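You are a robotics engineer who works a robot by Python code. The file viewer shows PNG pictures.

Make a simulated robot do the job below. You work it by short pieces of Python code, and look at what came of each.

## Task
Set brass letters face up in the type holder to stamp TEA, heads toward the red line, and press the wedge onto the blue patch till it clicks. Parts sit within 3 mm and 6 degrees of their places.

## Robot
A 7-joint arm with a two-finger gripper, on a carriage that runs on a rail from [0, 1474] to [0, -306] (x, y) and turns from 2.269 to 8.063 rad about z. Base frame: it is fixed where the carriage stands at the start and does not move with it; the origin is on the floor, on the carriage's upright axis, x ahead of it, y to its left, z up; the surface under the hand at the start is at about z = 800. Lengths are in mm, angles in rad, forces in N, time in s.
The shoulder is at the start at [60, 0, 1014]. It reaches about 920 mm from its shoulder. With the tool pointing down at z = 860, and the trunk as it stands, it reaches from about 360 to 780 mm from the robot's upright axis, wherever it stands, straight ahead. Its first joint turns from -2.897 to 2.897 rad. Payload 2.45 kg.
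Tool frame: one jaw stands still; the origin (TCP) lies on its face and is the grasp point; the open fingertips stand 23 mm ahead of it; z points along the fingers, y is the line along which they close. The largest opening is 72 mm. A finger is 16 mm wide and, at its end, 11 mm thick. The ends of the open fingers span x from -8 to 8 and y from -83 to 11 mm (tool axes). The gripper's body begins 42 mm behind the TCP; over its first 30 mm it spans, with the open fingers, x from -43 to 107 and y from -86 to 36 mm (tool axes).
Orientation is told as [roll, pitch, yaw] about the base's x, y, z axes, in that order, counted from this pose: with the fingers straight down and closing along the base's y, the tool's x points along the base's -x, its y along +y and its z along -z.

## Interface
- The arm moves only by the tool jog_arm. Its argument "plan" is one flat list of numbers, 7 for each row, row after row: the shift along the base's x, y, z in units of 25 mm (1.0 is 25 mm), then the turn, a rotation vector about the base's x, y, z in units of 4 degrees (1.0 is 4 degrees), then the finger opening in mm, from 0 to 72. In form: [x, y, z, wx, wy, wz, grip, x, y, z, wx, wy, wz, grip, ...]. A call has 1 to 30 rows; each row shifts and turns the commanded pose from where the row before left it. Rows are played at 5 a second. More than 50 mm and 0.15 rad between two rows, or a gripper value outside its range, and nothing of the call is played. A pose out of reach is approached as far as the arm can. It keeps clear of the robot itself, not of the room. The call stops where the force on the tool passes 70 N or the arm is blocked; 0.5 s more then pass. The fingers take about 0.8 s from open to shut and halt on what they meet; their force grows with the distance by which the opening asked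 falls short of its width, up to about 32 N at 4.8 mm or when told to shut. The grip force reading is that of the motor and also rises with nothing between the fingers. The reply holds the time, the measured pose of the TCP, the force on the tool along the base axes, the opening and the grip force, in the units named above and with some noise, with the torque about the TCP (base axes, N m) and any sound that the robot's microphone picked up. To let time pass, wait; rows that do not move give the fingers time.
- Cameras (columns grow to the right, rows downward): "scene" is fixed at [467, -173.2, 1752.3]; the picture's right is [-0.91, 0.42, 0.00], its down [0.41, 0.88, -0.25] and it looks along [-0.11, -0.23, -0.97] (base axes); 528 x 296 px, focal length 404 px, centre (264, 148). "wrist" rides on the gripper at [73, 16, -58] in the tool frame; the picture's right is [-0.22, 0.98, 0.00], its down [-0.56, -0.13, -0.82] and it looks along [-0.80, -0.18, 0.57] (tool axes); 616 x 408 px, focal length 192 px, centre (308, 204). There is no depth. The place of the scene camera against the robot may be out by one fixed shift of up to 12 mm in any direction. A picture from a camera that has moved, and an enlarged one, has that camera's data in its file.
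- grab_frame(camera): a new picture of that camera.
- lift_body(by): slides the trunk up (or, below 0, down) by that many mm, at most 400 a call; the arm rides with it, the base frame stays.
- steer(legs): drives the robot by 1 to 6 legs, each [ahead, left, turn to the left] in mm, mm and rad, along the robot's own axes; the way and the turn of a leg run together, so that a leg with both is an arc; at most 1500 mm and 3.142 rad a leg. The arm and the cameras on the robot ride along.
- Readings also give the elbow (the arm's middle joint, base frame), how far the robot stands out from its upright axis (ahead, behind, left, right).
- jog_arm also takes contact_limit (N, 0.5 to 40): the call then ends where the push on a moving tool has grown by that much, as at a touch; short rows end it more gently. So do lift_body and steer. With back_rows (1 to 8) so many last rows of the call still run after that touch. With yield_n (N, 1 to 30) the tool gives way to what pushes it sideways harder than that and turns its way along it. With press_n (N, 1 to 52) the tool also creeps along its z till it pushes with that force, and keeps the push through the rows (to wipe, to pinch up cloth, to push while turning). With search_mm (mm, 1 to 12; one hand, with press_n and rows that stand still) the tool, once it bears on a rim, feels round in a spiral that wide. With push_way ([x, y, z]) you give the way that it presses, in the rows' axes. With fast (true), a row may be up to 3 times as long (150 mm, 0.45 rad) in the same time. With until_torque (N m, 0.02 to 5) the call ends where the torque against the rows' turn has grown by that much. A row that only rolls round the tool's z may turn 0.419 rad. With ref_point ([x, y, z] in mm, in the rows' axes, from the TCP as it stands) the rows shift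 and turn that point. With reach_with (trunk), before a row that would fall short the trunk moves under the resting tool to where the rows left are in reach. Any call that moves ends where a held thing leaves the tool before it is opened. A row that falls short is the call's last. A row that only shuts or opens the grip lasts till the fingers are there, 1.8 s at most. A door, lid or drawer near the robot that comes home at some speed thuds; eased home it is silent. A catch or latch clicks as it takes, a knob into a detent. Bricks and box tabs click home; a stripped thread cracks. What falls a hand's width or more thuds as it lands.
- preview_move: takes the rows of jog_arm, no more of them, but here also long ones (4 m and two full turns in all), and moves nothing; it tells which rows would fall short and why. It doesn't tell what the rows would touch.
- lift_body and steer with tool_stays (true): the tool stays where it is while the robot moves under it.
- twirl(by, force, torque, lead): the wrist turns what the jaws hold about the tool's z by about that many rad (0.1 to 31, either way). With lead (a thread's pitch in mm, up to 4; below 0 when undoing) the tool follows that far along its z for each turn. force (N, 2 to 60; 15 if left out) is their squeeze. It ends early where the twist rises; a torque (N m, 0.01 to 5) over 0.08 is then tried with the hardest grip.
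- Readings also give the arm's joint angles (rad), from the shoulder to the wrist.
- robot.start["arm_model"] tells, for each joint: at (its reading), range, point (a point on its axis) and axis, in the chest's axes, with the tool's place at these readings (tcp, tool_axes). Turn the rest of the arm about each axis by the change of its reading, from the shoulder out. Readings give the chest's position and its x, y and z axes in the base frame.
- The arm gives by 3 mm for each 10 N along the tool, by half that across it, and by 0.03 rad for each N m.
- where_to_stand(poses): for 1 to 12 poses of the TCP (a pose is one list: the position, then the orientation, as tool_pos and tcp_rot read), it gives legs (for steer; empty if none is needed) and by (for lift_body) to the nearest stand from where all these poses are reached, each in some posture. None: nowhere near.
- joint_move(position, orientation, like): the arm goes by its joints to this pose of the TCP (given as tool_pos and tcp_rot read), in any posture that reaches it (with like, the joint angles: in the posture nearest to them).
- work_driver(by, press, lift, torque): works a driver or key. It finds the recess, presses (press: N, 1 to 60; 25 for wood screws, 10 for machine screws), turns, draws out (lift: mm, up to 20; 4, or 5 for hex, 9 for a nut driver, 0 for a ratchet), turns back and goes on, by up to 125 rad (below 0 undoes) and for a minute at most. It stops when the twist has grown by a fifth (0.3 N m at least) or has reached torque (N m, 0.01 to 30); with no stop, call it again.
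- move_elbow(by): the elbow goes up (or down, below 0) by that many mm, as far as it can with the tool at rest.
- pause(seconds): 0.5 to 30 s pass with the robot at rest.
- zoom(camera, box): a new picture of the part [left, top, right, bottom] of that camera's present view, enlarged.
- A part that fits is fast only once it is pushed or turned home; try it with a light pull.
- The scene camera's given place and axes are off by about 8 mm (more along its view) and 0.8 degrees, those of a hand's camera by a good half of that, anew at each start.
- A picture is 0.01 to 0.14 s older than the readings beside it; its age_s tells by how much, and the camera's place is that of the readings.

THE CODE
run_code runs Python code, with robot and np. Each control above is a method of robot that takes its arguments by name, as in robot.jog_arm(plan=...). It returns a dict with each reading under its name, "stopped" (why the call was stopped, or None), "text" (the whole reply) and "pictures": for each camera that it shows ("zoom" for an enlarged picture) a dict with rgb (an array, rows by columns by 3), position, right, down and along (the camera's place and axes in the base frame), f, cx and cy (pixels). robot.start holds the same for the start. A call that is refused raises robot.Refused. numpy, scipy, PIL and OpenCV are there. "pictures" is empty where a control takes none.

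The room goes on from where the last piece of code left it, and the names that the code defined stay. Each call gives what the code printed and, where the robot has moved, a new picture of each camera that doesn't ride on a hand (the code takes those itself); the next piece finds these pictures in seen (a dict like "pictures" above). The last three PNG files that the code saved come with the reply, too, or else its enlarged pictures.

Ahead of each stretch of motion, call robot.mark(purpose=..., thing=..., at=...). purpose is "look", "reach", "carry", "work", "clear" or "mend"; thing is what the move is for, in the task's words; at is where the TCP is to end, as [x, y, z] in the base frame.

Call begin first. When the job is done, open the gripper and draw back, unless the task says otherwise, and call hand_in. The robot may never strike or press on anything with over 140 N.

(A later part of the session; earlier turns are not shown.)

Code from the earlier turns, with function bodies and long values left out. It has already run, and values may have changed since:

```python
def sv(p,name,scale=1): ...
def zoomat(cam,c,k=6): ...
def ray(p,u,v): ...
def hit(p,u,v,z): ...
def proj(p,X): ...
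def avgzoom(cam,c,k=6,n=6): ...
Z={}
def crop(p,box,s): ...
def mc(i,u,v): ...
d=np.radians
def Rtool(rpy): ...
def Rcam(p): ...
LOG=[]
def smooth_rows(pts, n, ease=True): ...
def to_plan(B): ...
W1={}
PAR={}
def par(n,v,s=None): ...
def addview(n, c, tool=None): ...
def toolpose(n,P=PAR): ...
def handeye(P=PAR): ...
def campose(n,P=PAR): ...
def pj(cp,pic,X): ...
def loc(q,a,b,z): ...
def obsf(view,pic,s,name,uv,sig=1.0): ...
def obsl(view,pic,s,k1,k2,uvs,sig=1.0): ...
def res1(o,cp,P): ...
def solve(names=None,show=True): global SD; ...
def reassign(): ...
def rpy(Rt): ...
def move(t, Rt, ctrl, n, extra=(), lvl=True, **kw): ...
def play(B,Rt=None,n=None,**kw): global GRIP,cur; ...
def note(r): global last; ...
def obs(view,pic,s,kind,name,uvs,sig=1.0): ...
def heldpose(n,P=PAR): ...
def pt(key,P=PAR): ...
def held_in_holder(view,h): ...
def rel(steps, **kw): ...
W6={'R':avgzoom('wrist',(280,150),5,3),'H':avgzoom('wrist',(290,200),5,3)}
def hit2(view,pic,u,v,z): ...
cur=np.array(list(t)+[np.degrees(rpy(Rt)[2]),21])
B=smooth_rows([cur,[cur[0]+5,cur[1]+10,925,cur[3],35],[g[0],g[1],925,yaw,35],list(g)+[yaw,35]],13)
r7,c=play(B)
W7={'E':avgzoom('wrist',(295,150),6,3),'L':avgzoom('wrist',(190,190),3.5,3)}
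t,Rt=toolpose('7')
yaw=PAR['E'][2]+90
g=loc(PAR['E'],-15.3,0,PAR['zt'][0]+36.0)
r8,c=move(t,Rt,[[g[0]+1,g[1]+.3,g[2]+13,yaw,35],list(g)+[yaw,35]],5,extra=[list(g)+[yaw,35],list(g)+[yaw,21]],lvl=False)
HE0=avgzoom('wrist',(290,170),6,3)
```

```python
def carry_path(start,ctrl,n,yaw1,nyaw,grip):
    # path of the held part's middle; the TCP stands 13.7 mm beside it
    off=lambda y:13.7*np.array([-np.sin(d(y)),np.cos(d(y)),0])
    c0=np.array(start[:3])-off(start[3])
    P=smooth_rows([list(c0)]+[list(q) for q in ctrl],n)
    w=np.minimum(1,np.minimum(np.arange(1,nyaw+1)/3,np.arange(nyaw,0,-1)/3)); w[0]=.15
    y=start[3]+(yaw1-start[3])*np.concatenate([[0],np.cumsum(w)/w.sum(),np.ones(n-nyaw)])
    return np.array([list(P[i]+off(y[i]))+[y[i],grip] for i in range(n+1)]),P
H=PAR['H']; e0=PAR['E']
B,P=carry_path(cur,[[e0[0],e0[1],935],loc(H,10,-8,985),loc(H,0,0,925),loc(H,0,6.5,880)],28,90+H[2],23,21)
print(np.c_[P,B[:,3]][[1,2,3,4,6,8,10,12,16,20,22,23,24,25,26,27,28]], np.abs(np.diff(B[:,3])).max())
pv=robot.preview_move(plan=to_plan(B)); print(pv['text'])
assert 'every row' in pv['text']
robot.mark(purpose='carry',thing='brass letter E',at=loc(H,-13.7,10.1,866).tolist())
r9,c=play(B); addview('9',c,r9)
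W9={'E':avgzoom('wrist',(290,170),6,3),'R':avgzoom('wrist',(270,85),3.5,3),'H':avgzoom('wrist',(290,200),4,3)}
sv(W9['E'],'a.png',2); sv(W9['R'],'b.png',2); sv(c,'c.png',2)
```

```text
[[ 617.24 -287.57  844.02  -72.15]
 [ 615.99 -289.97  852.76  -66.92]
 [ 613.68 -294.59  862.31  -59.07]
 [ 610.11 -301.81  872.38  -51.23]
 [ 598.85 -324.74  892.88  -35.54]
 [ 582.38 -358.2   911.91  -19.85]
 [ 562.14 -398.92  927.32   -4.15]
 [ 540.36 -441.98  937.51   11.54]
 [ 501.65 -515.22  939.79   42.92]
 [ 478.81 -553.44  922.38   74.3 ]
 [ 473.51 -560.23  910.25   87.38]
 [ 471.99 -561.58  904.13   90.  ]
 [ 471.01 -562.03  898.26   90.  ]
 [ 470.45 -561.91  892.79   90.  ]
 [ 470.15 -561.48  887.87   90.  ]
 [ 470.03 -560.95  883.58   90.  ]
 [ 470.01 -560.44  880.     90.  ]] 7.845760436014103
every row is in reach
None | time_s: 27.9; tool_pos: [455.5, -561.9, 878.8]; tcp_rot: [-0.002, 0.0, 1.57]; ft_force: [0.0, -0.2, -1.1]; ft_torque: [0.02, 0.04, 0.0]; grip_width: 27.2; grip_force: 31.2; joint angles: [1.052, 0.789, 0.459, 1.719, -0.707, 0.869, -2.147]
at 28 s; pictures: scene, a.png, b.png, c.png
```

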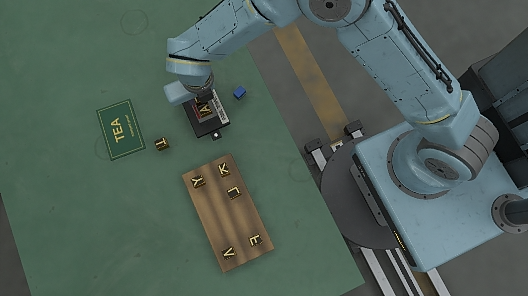

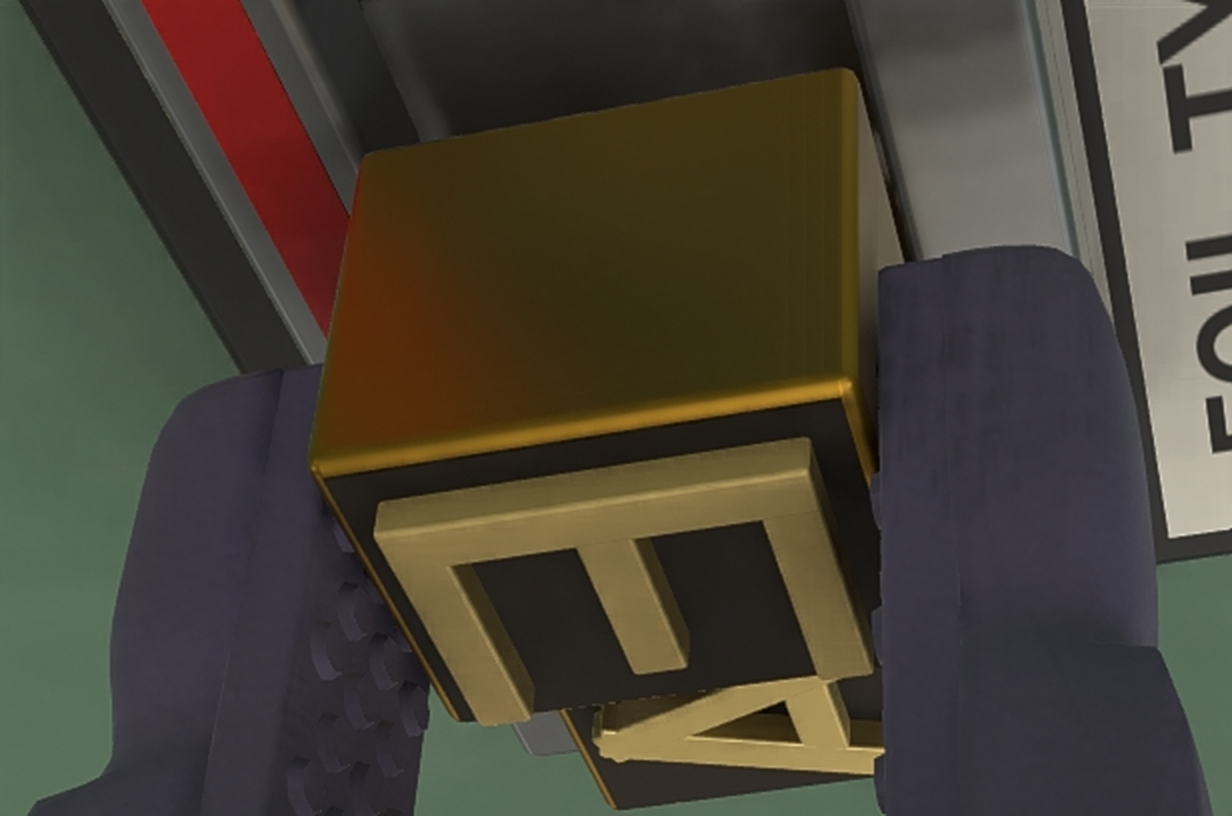

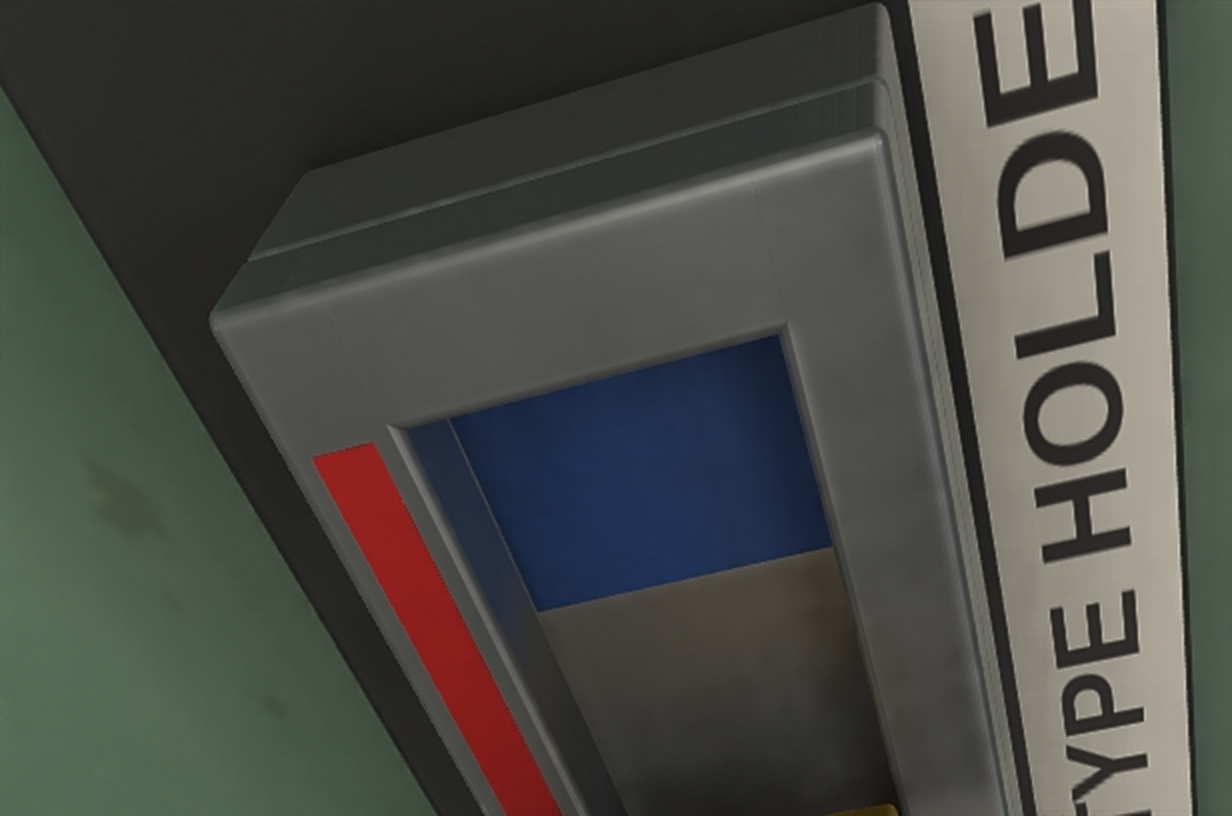

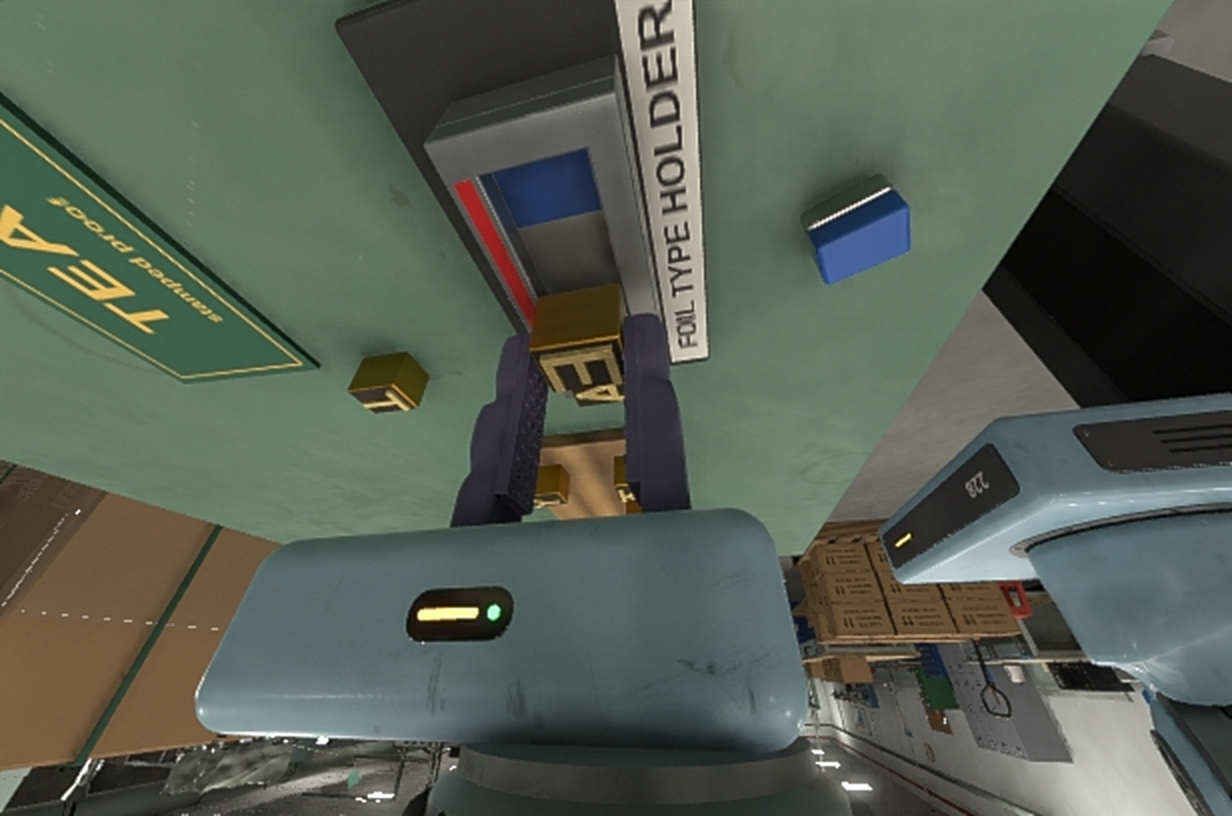

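```python
W9['T']=avgzoom('wrist',(180,188),6,3); W9['W']=avgzoom('wrist',(428,114),6,3); Z['H2']=avgzoom('scene',(200,101),6)
sv(W9['T'],'a.png',2); sv(W9['W'],'b.png',2); sv(Z['H2'],'c.png',3)
par('hE',[0,-13.7,35.6,0,0,0],[1,.5,1,.006,.01,.004])
obs('tool',W9['E'],2,'hd','hE',[(325,479),(840,398),(465,719)]); obs('tool',W9['E'],2,'hb','hE',[(363,154),(855,65)],2)
obs('9',W9['R'],2,'red','',[(313,458),(373,442)]); obs('9',W9['R'],2,'out','',[(209,322),(886,128)],3); obs('9',W9['R'],2,'pk','',[(386,424),(788,320)],2)
obsl('9',W9['R'],2,('in','',1),('in','',2),[(452,417),(776,335)]); obsl('9',W9['R'],2,('in','',2),('in','',3),[(780,340),(832,545)])
obsl('9',W9['R'],2,('blue','',0),('blue','',2),[(540,611),(830,547)])
obsl('9',W9['E'],2,('red','',0),('red','',1),[(142,2),(326,335)]); obsl('9',W9['E'],2,('red','',3),('red','',2),[(241,2),(348,213)])
obs('9',W9['E'],2,'lab','',[(1169,538)])
X=loc(PAR['H'],0,32.4,0); par('A2',[X[0],X[1],0],[3,3,3])
obs('scene',Z['H1'],3,'d','A2',[(757,570),(933,494),(990,621),(814,698)],.6); obs('9',W9['E'],2,'d','A2',[(618,807)])
solve(show=['he','zt','H','pk','bev','blue','hE','A2','v_9'])
q=held_in_holder('9','hE'); print('A in holder',PAR['A2']-PAR['H'][:3])
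```

```text
rms 0.47329023361719175
he [13.3805, -0.2046, -8.4622, 0.002, -0.002, -0.0] +- [0.346, 0.223, 0.458, 0.001, 0.001, 0.002]
zt [800.5703] +- [0.557]
H [470.0441, -566.4886, 0.0243, 840.3463] +- [0.414, 0.453, 0.101, 0.544]
pk [30.3062, 89.2075, 9.8279] +- [0.126, 0.226, 0.13]
bev [0.8379] +- [0.068]
blue [-23.7263] +- [0.113]
hE [0.1266, -13.6703, 35.4281, -0.0033, -0.0052, 0.001] +- [0.384, 0.204, 0.475, 0.004, 0.006, 0.003]
A2 [469.7437, -534.3815, -0.1564] +- [0.398, 0.438, 0.435]
v_9 [0.3487, -0.6414, 0.0679, 0.0005, 0.0002, 0.0002] +- [0.467, 0.649, 0.376, 0.002, 0.002, 0.001]
tool [ 455.48 -562.43  879.25] [-0.08 -0.   89.95] held bottom centre in holder [-0.84  3.93  3.49] held rpy [ 0.11 -0.3  89.87]
A in holder [-0.3  32.11 -0.18]
at 28 s; pictures: a.png, b.png, c.png
```

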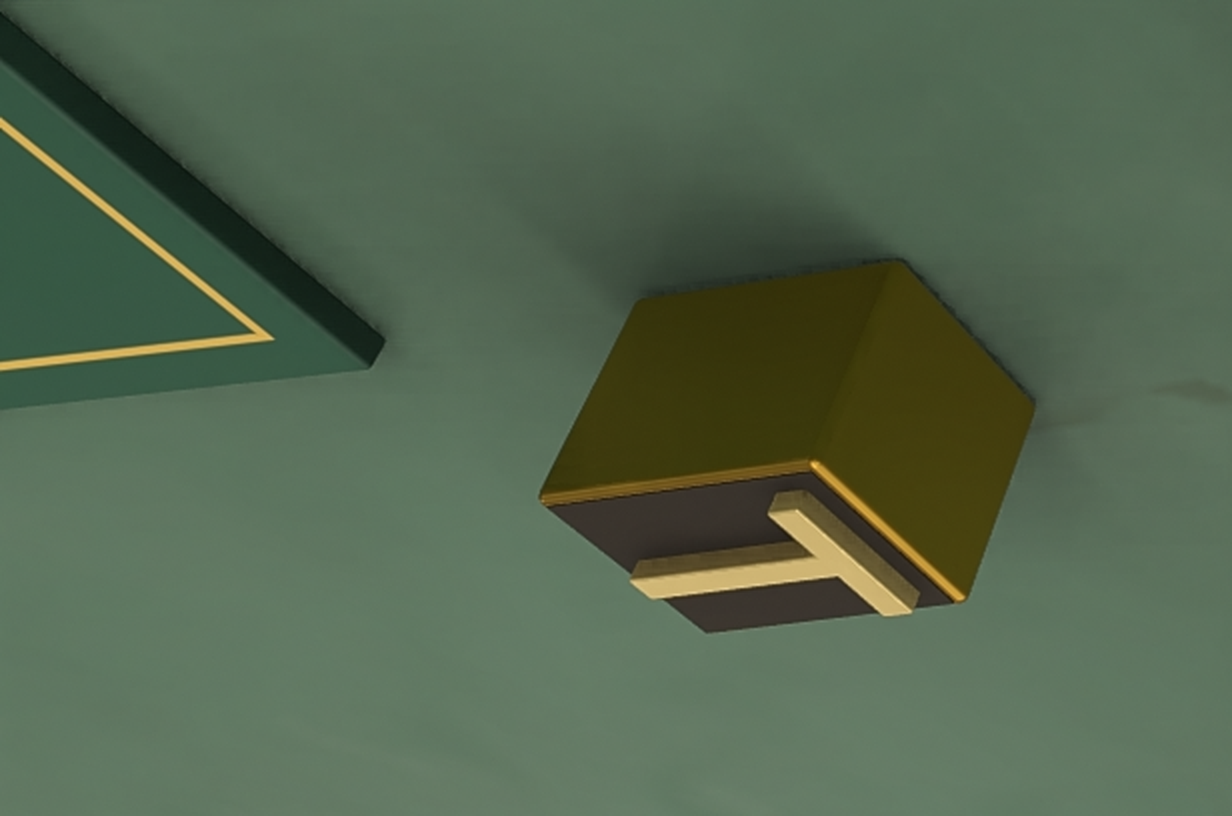

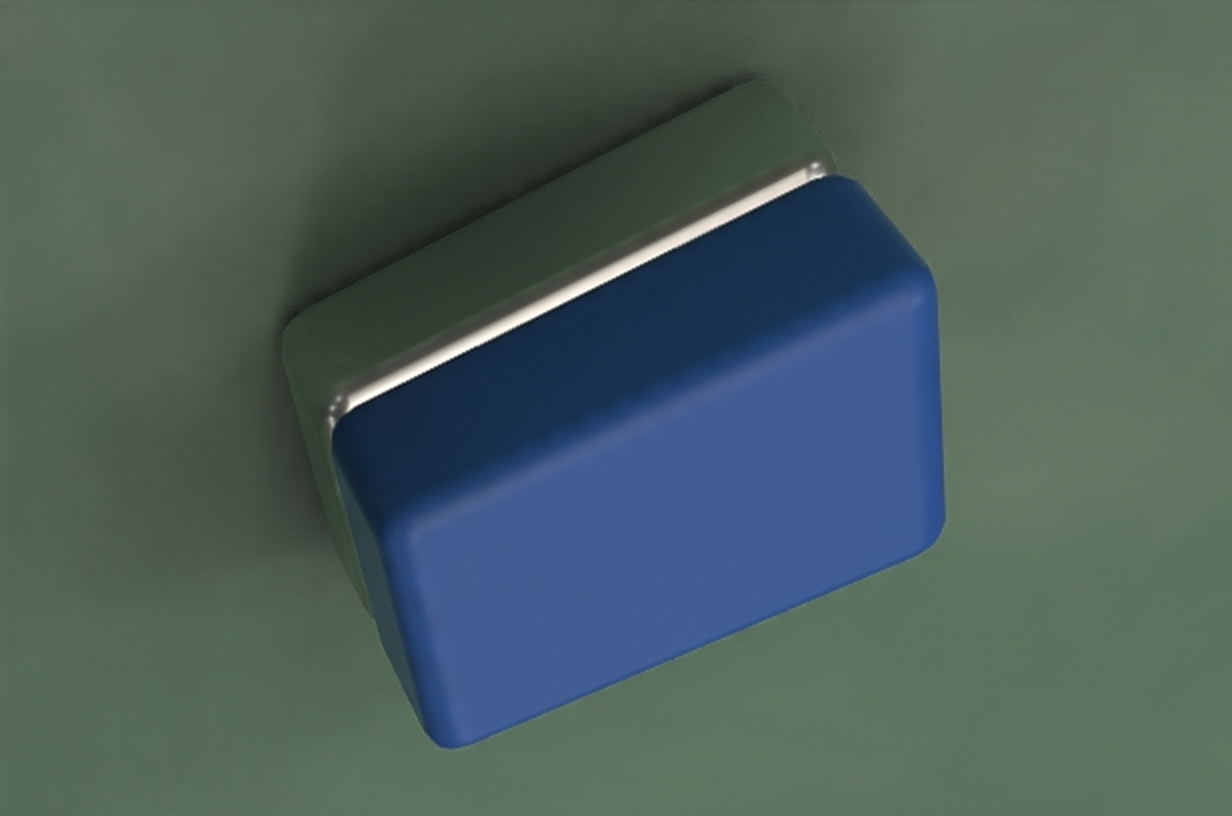

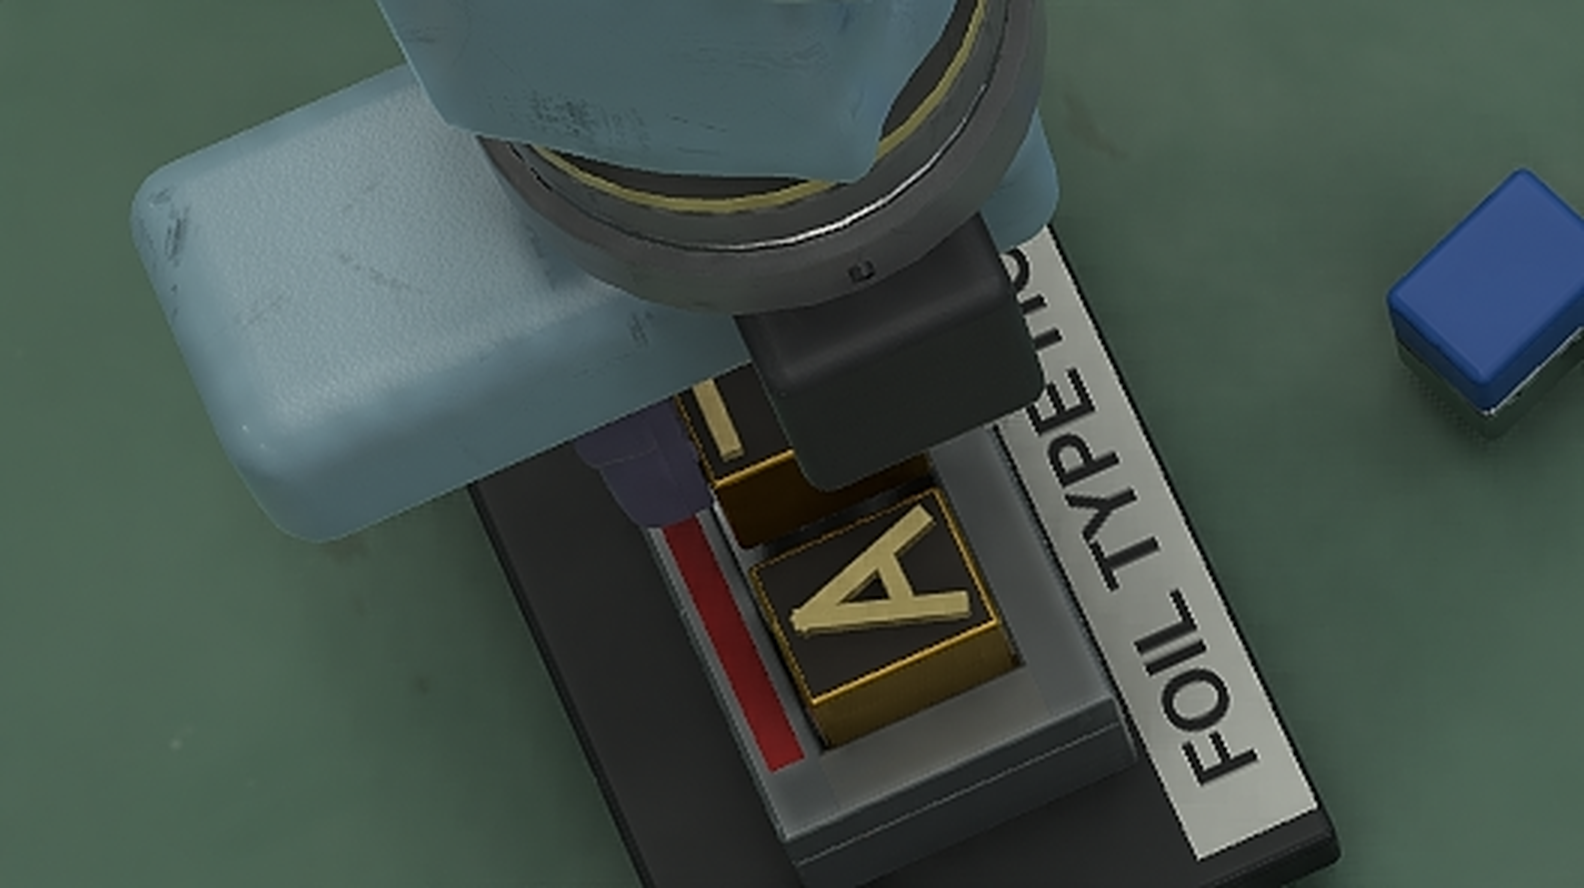

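```python
obs('9',W9['T'],2,'d','T',[(547,507),(811,472),(958,602),(708,632)]); obsf('9',W9['T'],2,'c1',(275,339),1.5)
r10,c=rel([[.45,1.7,-1.2,.07,21],[.35,1.5,-1.2,.06,21]]); addview('10',c,r10)
W10={'R':avgzoom('wrist',(280,118),4,3),'T':avgzoom('wrist',(180,188),6,3)}
sv(W10['R'],'a.png',2); sv(W10['T'],'b.png',2)
```

```text
None | time_s: 28.7; tool_pos: [456.5, -557.9, 878.1]; tcp_rot: [-0.002, 0.003, 1.578]; ft_force: [0.3, 0.4, -1.6]; ft_torque: [0.03, 0.02, 0.01]; grip_width: 27.2; grip_force: 31.6; joint angles: [1.045, 0.789, 0.459, 1.726, -0.709, 0.862, -2.142]
at 29 s; pictures: scene, a.png, b.png
```

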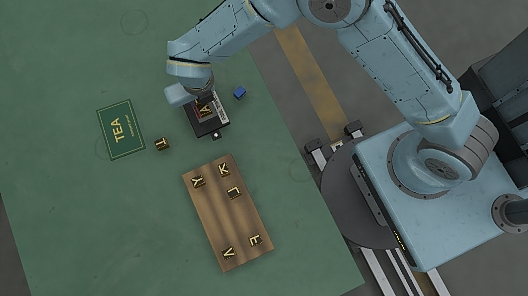

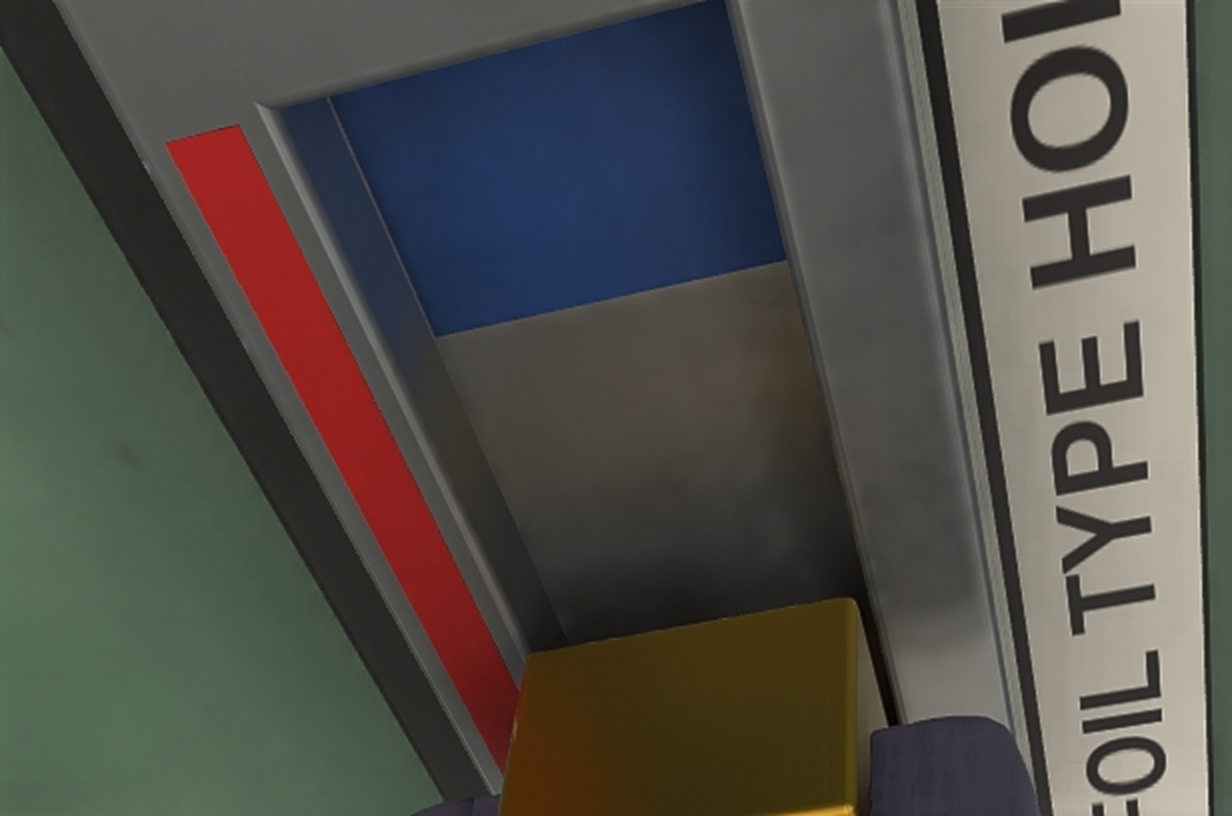

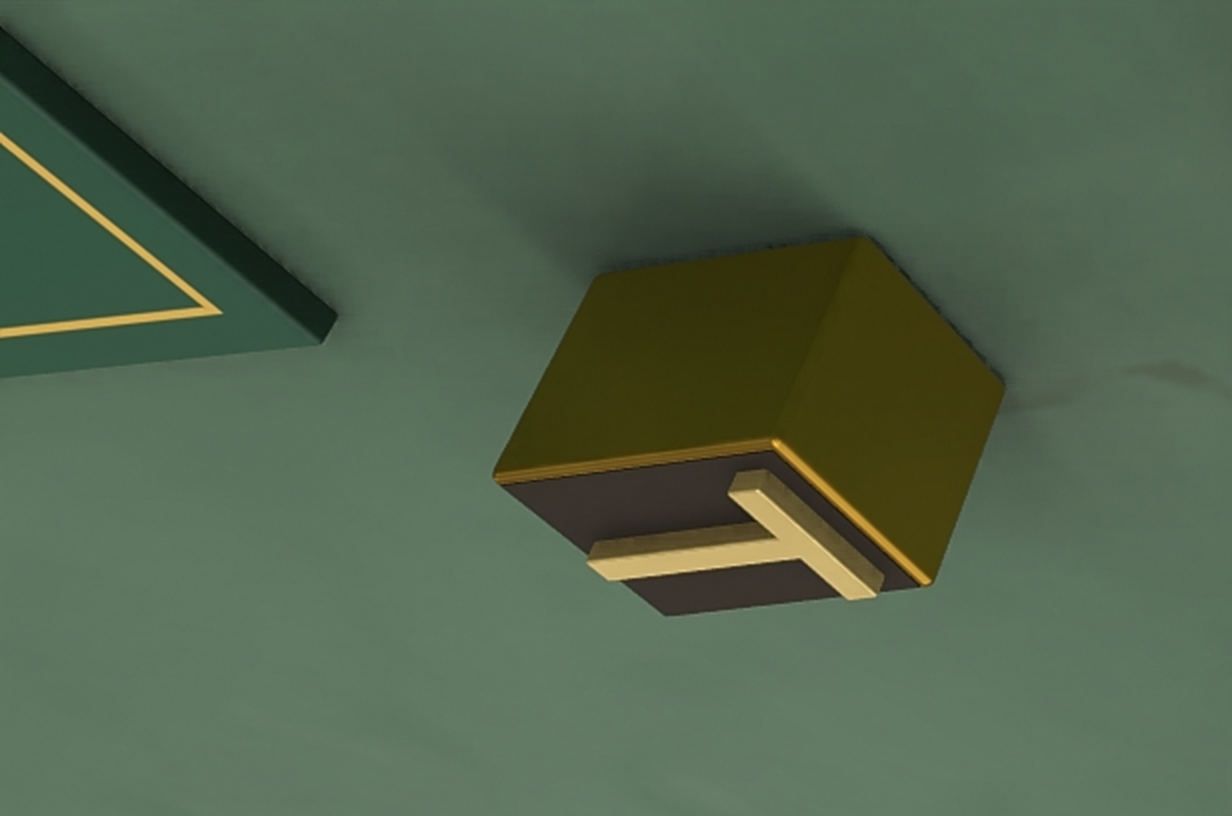

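```python
obs('10',W10['R'],2,'red','',[(166,143),(239,124)]); obs('10',W10['R'],2,'pk','',[(255,102)],2)
obsl('10',W10['R'],2,('in','',1),('in','',2),[(330,97),(700,3)]); obsl('10',W10['R'],2,('in','',2),('in','',3),[(726,5),(786,258)])
obsl('10',W10['R'],2,('blue','',0),('blue','',2),[(437,336),(784,261)])
obsl('10',W10['R'],2,('red','',0),('red','',1),[(505,770)]); obsl('10',W10['R'],2,('red','',3),('red','',2),[(519,689)])
obs('10',W10['T'],2,'d','T',[(500,486),(771,450),(923,587),(667,616)]); obsf('10',W10['T'],2,'c1',(224,314),1.5)
solve(names=['v_9','v_10','T'],show=['v_10','T'])
held_in_holder('9','hE'); q=held_in_holder('10','hE')
t,Rt=toolpose('10'); dy=90+PAR['H'][2]-np.degrees(rpy(Rt@heldpose('hE')[1])[2])
if abs(q[0])<.8 and q[1]<9.3:
    cur=np.array(list(t)+[np.degrees(rpy(Rt)[2]),21])
    dz=-10.1-q[2]; sy=10.7-q[1]
    r11,c=rel([[-q[0],0,-1.2,dy,21],[0,0,-2,0,21],[0,sy*.25,-2.5,0,21],[0,sy*.3,dz+9.2,0,21],[0,sy*.3,-1.8,0,21],[0,sy*.15,-1,0,21],[0,0,-.7,0,21]],contact_limit=4)
    addview('11',c,r11)
    W11={'R':avgzoom('wrist',(280,140),3.5,3),'T':avgzoom('wrist',(170,200),6,3),'E':avgzoom('wrist',(290,190),4.5,3)}
    sv(W11['R'],'a.png',2); sv(W11['T'],'b.png',2); sv(W11['E'],'c.png',2)
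```

```text
rms 0.4986890854587707
v_10 [-0.0194, -0.7468, -0.55, 0.0004, 0.0007, -0.0003] +- [0.101, 0.106, 0.274, 0.002, 0.001, 0.001]
T [599.196, -512.2891, 178.4963] +- [0.058, 0.061, 0.166]
tool [ 455.48 -562.43  879.28] [-0.09  0.01 89.92] held bottom centre in holder [-0.84  3.91  3.53] held rpy [ 0.1  -0.29 89.83]
tool [ 456.32 -558.76  877.93] [-0.07  0.09 90.4 ] held bottom centre in holder [-0.01  7.64  2.18] held rpy [ 0.12 -0.21 90.31]
stopped in row 7: the force on the tool changed by as much as was asked; the commanded pose now lies on the row's line, as far along as the tool got | time_s: 30.9; tool_pos: [457.6, -554.8, 866.2]; tcp_rot: [0.0, 0.003, 1.568]; ft_force: [-0.6, -2.0, -0.1]; ft_torque: [-0.1, 0.0, -0.02]; grip_width: 27.2; grip_force: 30.4; joint angles: [1.033, 0.803, 0.443, 1.74, -0.712, 0.827, -2.107]; stopped in row 7: the force on the tool changed by as much as was asked; the commanded pose now lies on the row's line, as far along as the tool got
at 31 s; pictures: scene, a.png, b.png, c.png
```

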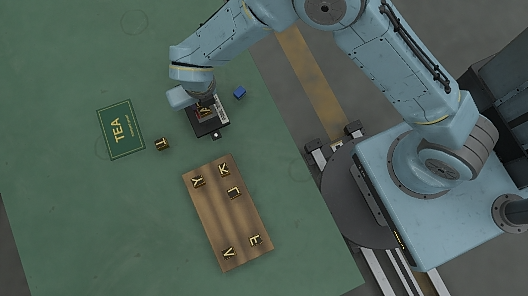

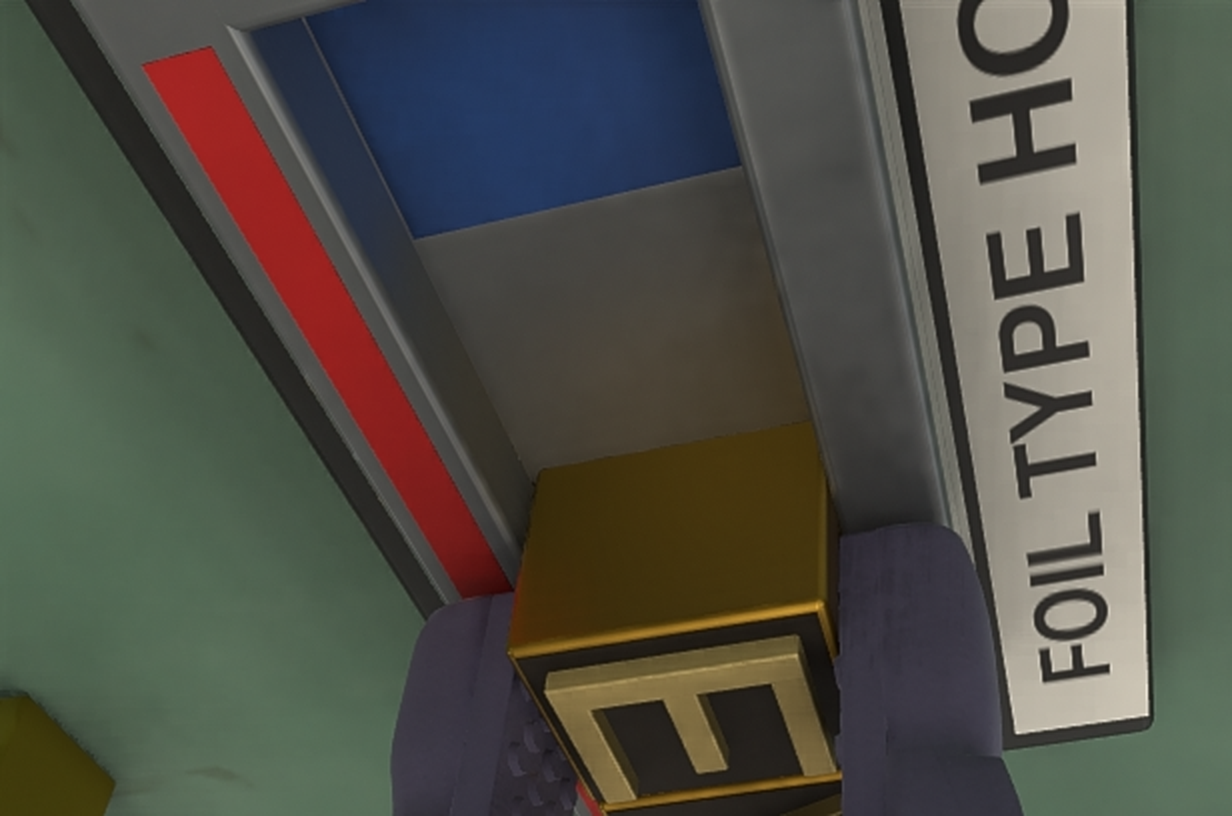

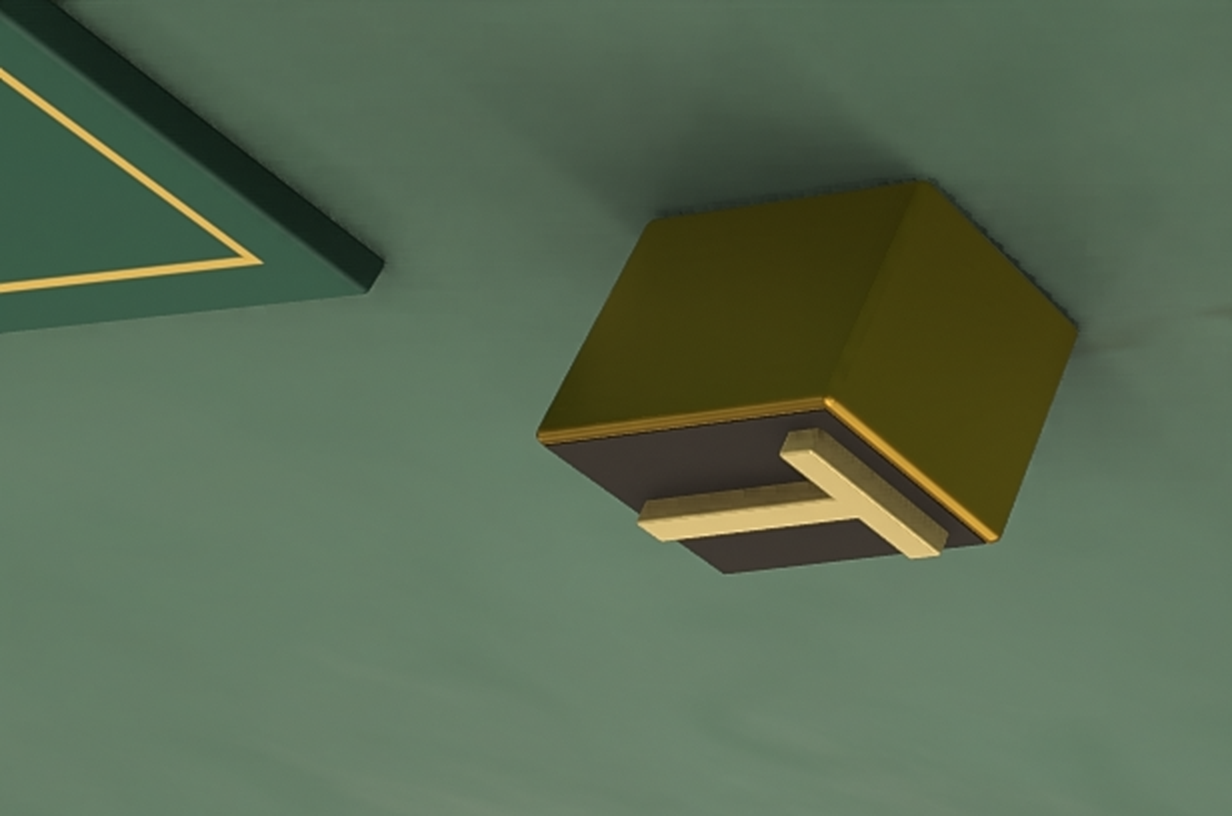

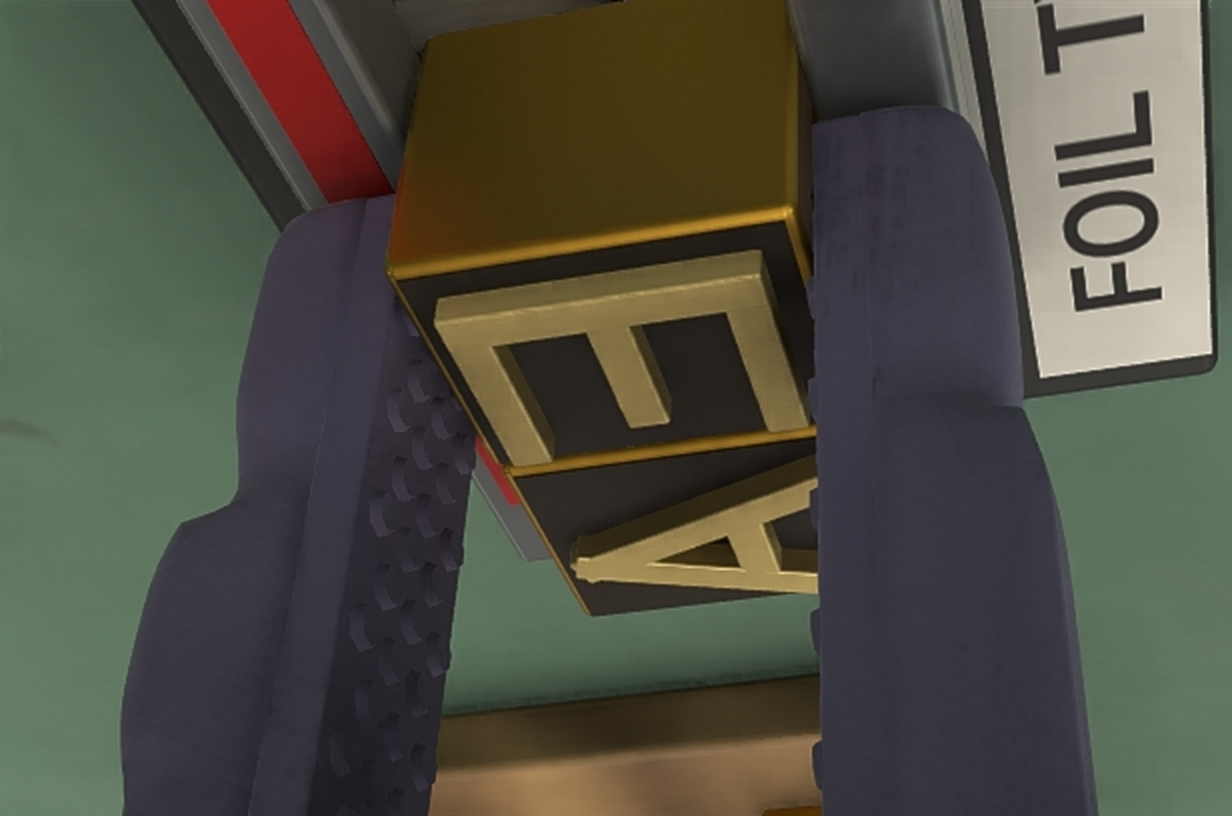

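```python
obs('11',W11['R'],2,'red','',[(142,65),(212,46)]); obs('11',W11['R'],2,'pk','',[(227,25)],2); obs('11',W11['R'],2,'lab','',[(1015,734),(1149,716)])
obsl('11',W11['R'],2,('blue','',0),('blue','',2),[(416,239),(739,166)])
obsl('11',W11['R'],2,('red','',0),('red','',1),[(461,596)]); obsl('11',W11['R'],2,('red','',3),('red','',2),[(512,590)])
obs('11',W11['T'],2,'d','T',[(545,446),(824,410),(988,543),(724,574)]); obsf('11',W11['T'],2,'c1',(265,263),1.5)
solve(names=['v_11'],show=False); q=held_in_holder('11','hE')
assert q[2]<-9
t,Rt=toolpose('11'); cur=np.array(list(t)+[np.degrees(rpy(Rt)[2]),21])
robot.mark(purpose='clear',thing='brass letter E',at=(t+[-1.5,0,24]).tolist())
r,c=rel([[0,0,0,0,35],[-1.2,0,1,0,35],[-.3,0,8,0,35],[0,0,15,0,35]])
yaw=PAR['T'][2]-90; g=loc(PAR['T'],17.5,0,860)
robot.mark(purpose='reach',thing='brass letter T',at=loc(PAR['T'],15,0,836.5).tolist())
B=smooth_rows([cur,[cur[0]+10,cur[1]+3,915,cur[3],35],[g[0],g[1],915,yaw,35],list(g)+[yaw,35]],10)
r12,c=play(B); addview('12',c,r12)
W12={'T':avgzoom('wrist',(295,150),6,3),'H':avgzoom('wrist',(500,130),2.7,3)}
sv(c,'a.png',2); sv(W12['T'],'b.png',2); sv(W12['H'],'c.png',2)
```

```text
rms 0.5039568990484128
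tool [ 455.97 -555.63  866.1 ] [-0.03  0.21 89.87] held bottom centre in holder [-0.38 10.57 -9.67] held rpy [ 0.15 -0.09 89.78]
None | time_s: 33.0; tool_pos: [454.9, -555.0, 890.7]; tcp_rot: [-0.001, 0.003, 1.569]; ft_force: [-1.3, -0.1, 0.4]; ft_torque: [0.02, 0.04, 0.0]; grip_width: 35.2; grip_force: 0.0; joint angles: [1.049, 0.759, 0.463, 1.738, -0.7, 0.876, -2.143]
None | time_s: 35.4; tool_pos: [581.5, -511.1, 859.6]; tcp_rot: [0.0, 0.002, 1.552]; ft_force: [0.4, -0.2, 0.0]; ft_torque: [0.03, -0.01, 0.0]; grip_width: 35.2; grip_force: 0.1; joint angles: [0.784, 0.949, 0.426, 1.408, -0.73, 1.028, -2.047]
at 35 s; pictures: scene, a.png, b.png, c.png
```

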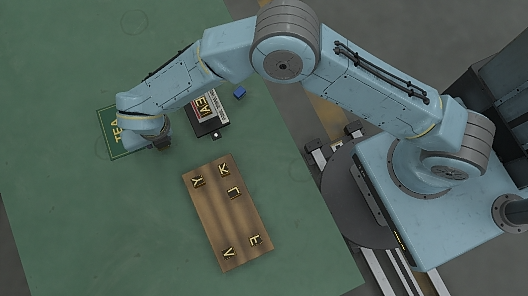

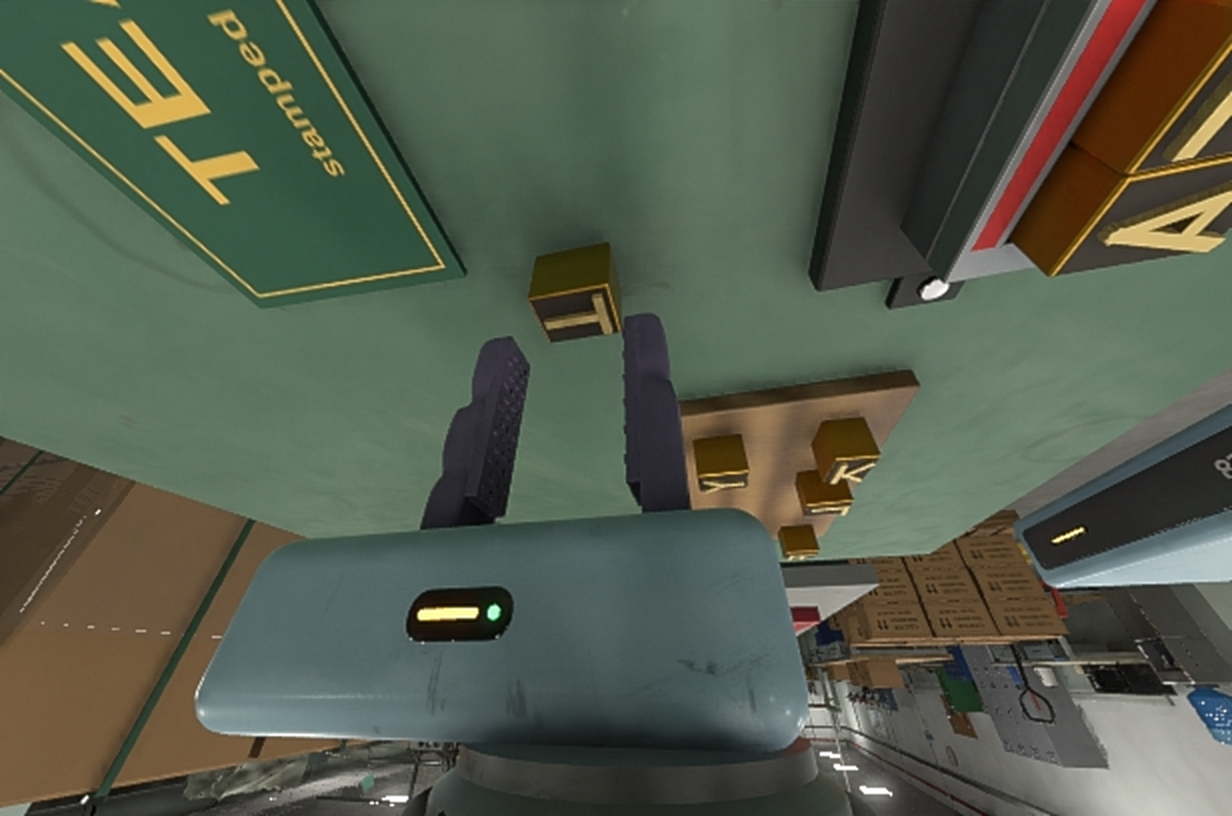

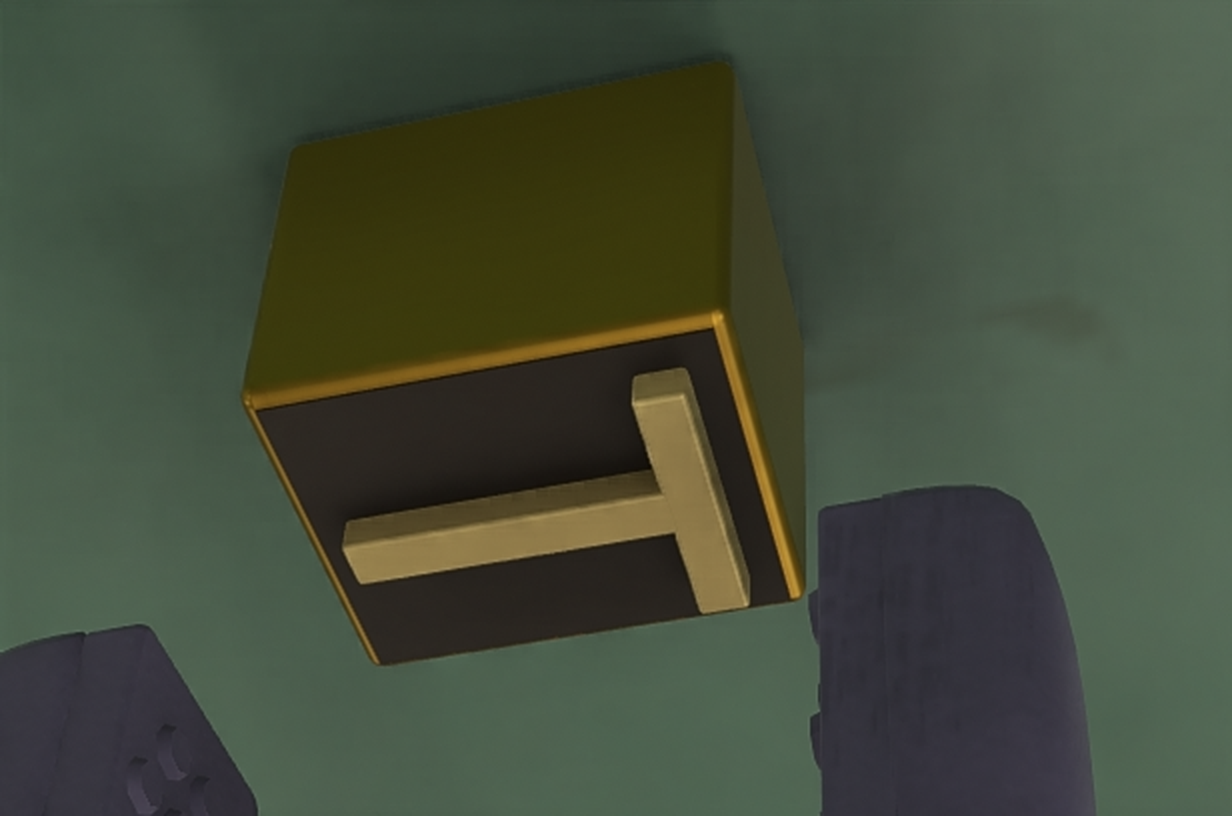

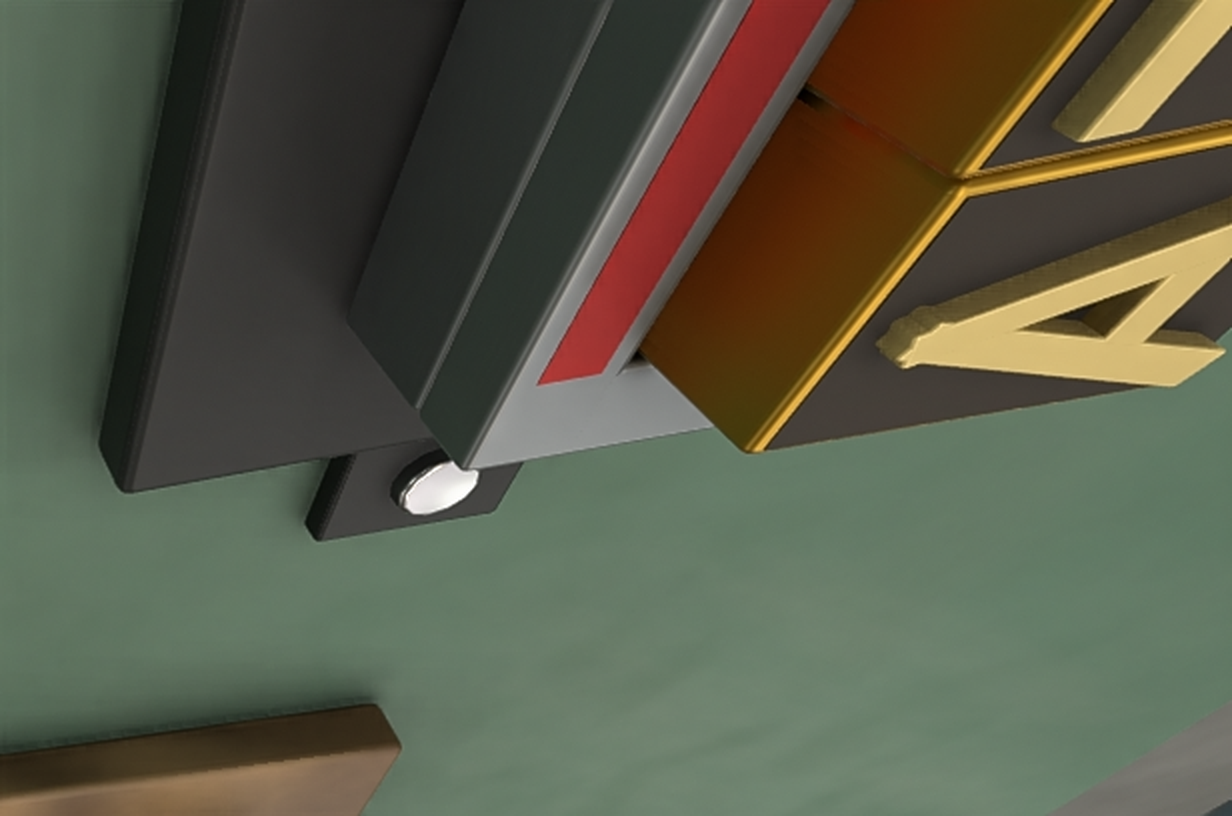

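```python
obs('12',W12['T'],2,'d','T',[(257,410),(713,328),(790,600),(382,663)]); obs('12',W12['T'],2,'b','T',[(291,146),(733,59)],2)
obs('12',W12['H'],2,'red','',[(537,386),(603,374)]); obsf('12',LOG[-1][1],2,'c1',(446,267),.7); obsf('12',LOG[-1][1],2,'c2',(259,298),.7)
solve(names=['v_12','T'],show=['v_12','T'])
t,Rt=toolpose('12'); print(t,np.degrees(rpy(Rt)),Rt.T@(loc(PAR['T'],0,0,PAR['zt'][0])-t))
yaw=PAR['T'][2]-90; g=loc(PAR['T'],15.2,0,PAR['zt'][0]+35.8)
assert np.linalg.norm((g-t)[:2])<7
r13,c=move(t,Rt,[[g[0]-1,g[1],g[2]+13,yaw,35],list(g)+[yaw,35]],5,extra=[list(g)+[yaw,35],list(g)+[yaw,21]],lvl=False)
HT0=avgzoom('wrist',(290,170),6,3); sv(HT0,'a.png',2)
H=PAR['H']; e0=PAR['T']
B,P=carry_path(cur,[[e0[0],e0[1],950],loc(H,40,-5,950),loc(H,0,-22,935),loc(H,0,-15,880)],30,-90+H[2],25,21)
print(np.c_[P,B[:,3]][[1,2,3,4,6,8,10,12,16,20,22,23,24,25,26,27,28,29,30]], np.abs(np.diff(B[:,3])).max())
pv=robot.preview_move(plan=to_plan(B)); print(pv['text'])
```

```text
rms 0.5037364784265329
v_12 [-0.0828, 0.0483, -0.1233, -0.0008, -0.0007, 0.0015] +- [0.099, 0.117, 0.122, 0.002, 0.001, 0.001]
T [599.1974, -512.3044, 178.4947] +- [0.044, 0.043, 0.127]
[ 581.74 -511.67  859.8 ] [-0.04  0.16 89.02] [  0.18 -17.43  59.25]
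None | time_s: 37.7; tool_pos: [582.9, -512.4, 836.7]; tcp_rot: [0.0, 0.002, 1.534]; ft_force: [1.3, 0.1, 0.4]; mean force: [0.31, 0.16, 0.19]; ft_torque: [0.02, -0.04, 0.01]; grip_width: 27.2; grip_force: 31.2; joint angles: [0.773, 0.99, 0.412, 1.401, -0.73, 0.99, -2.012]
[[ 597.63 -512.38  844.46   87.32]
 [ 597.11 -512.81  853.37   82.11]
 [ 596.   -513.62  862.77   74.28]
 [ 594.15 -514.92  872.36   66.46]
 [ 587.93 -519.13  891.02   50.82]
 [ 578.13 -525.54  907.49   35.18]
 [ 565.12 -533.84  920.5    19.53]
 [ 549.81 -543.33  929.38    3.89]
 [ 517.42 -562.33  934.59  -27.4 ]
 [ 490.92 -576.17  925.76  -58.69]
 [ 481.82 -580.14  917.69  -74.33]
 [ 478.38 -581.4   913.06  -82.15]
 [ 475.65 -582.22  908.18  -87.37]
 [ 473.56 -582.67  903.15  -89.98]
 [ 472.05 -582.8   898.09  -89.98]
 [ 471.04 -582.67  893.12  -89.98]
 [ 470.43 -582.37  888.36  -89.98]
 [ 470.13 -581.95  883.95  -89.98]
 [ 470.05 -581.49  880.    -89.98]] 7.821930234086267
every row is in reach
at 38 s; pictures: scene, a.png
```

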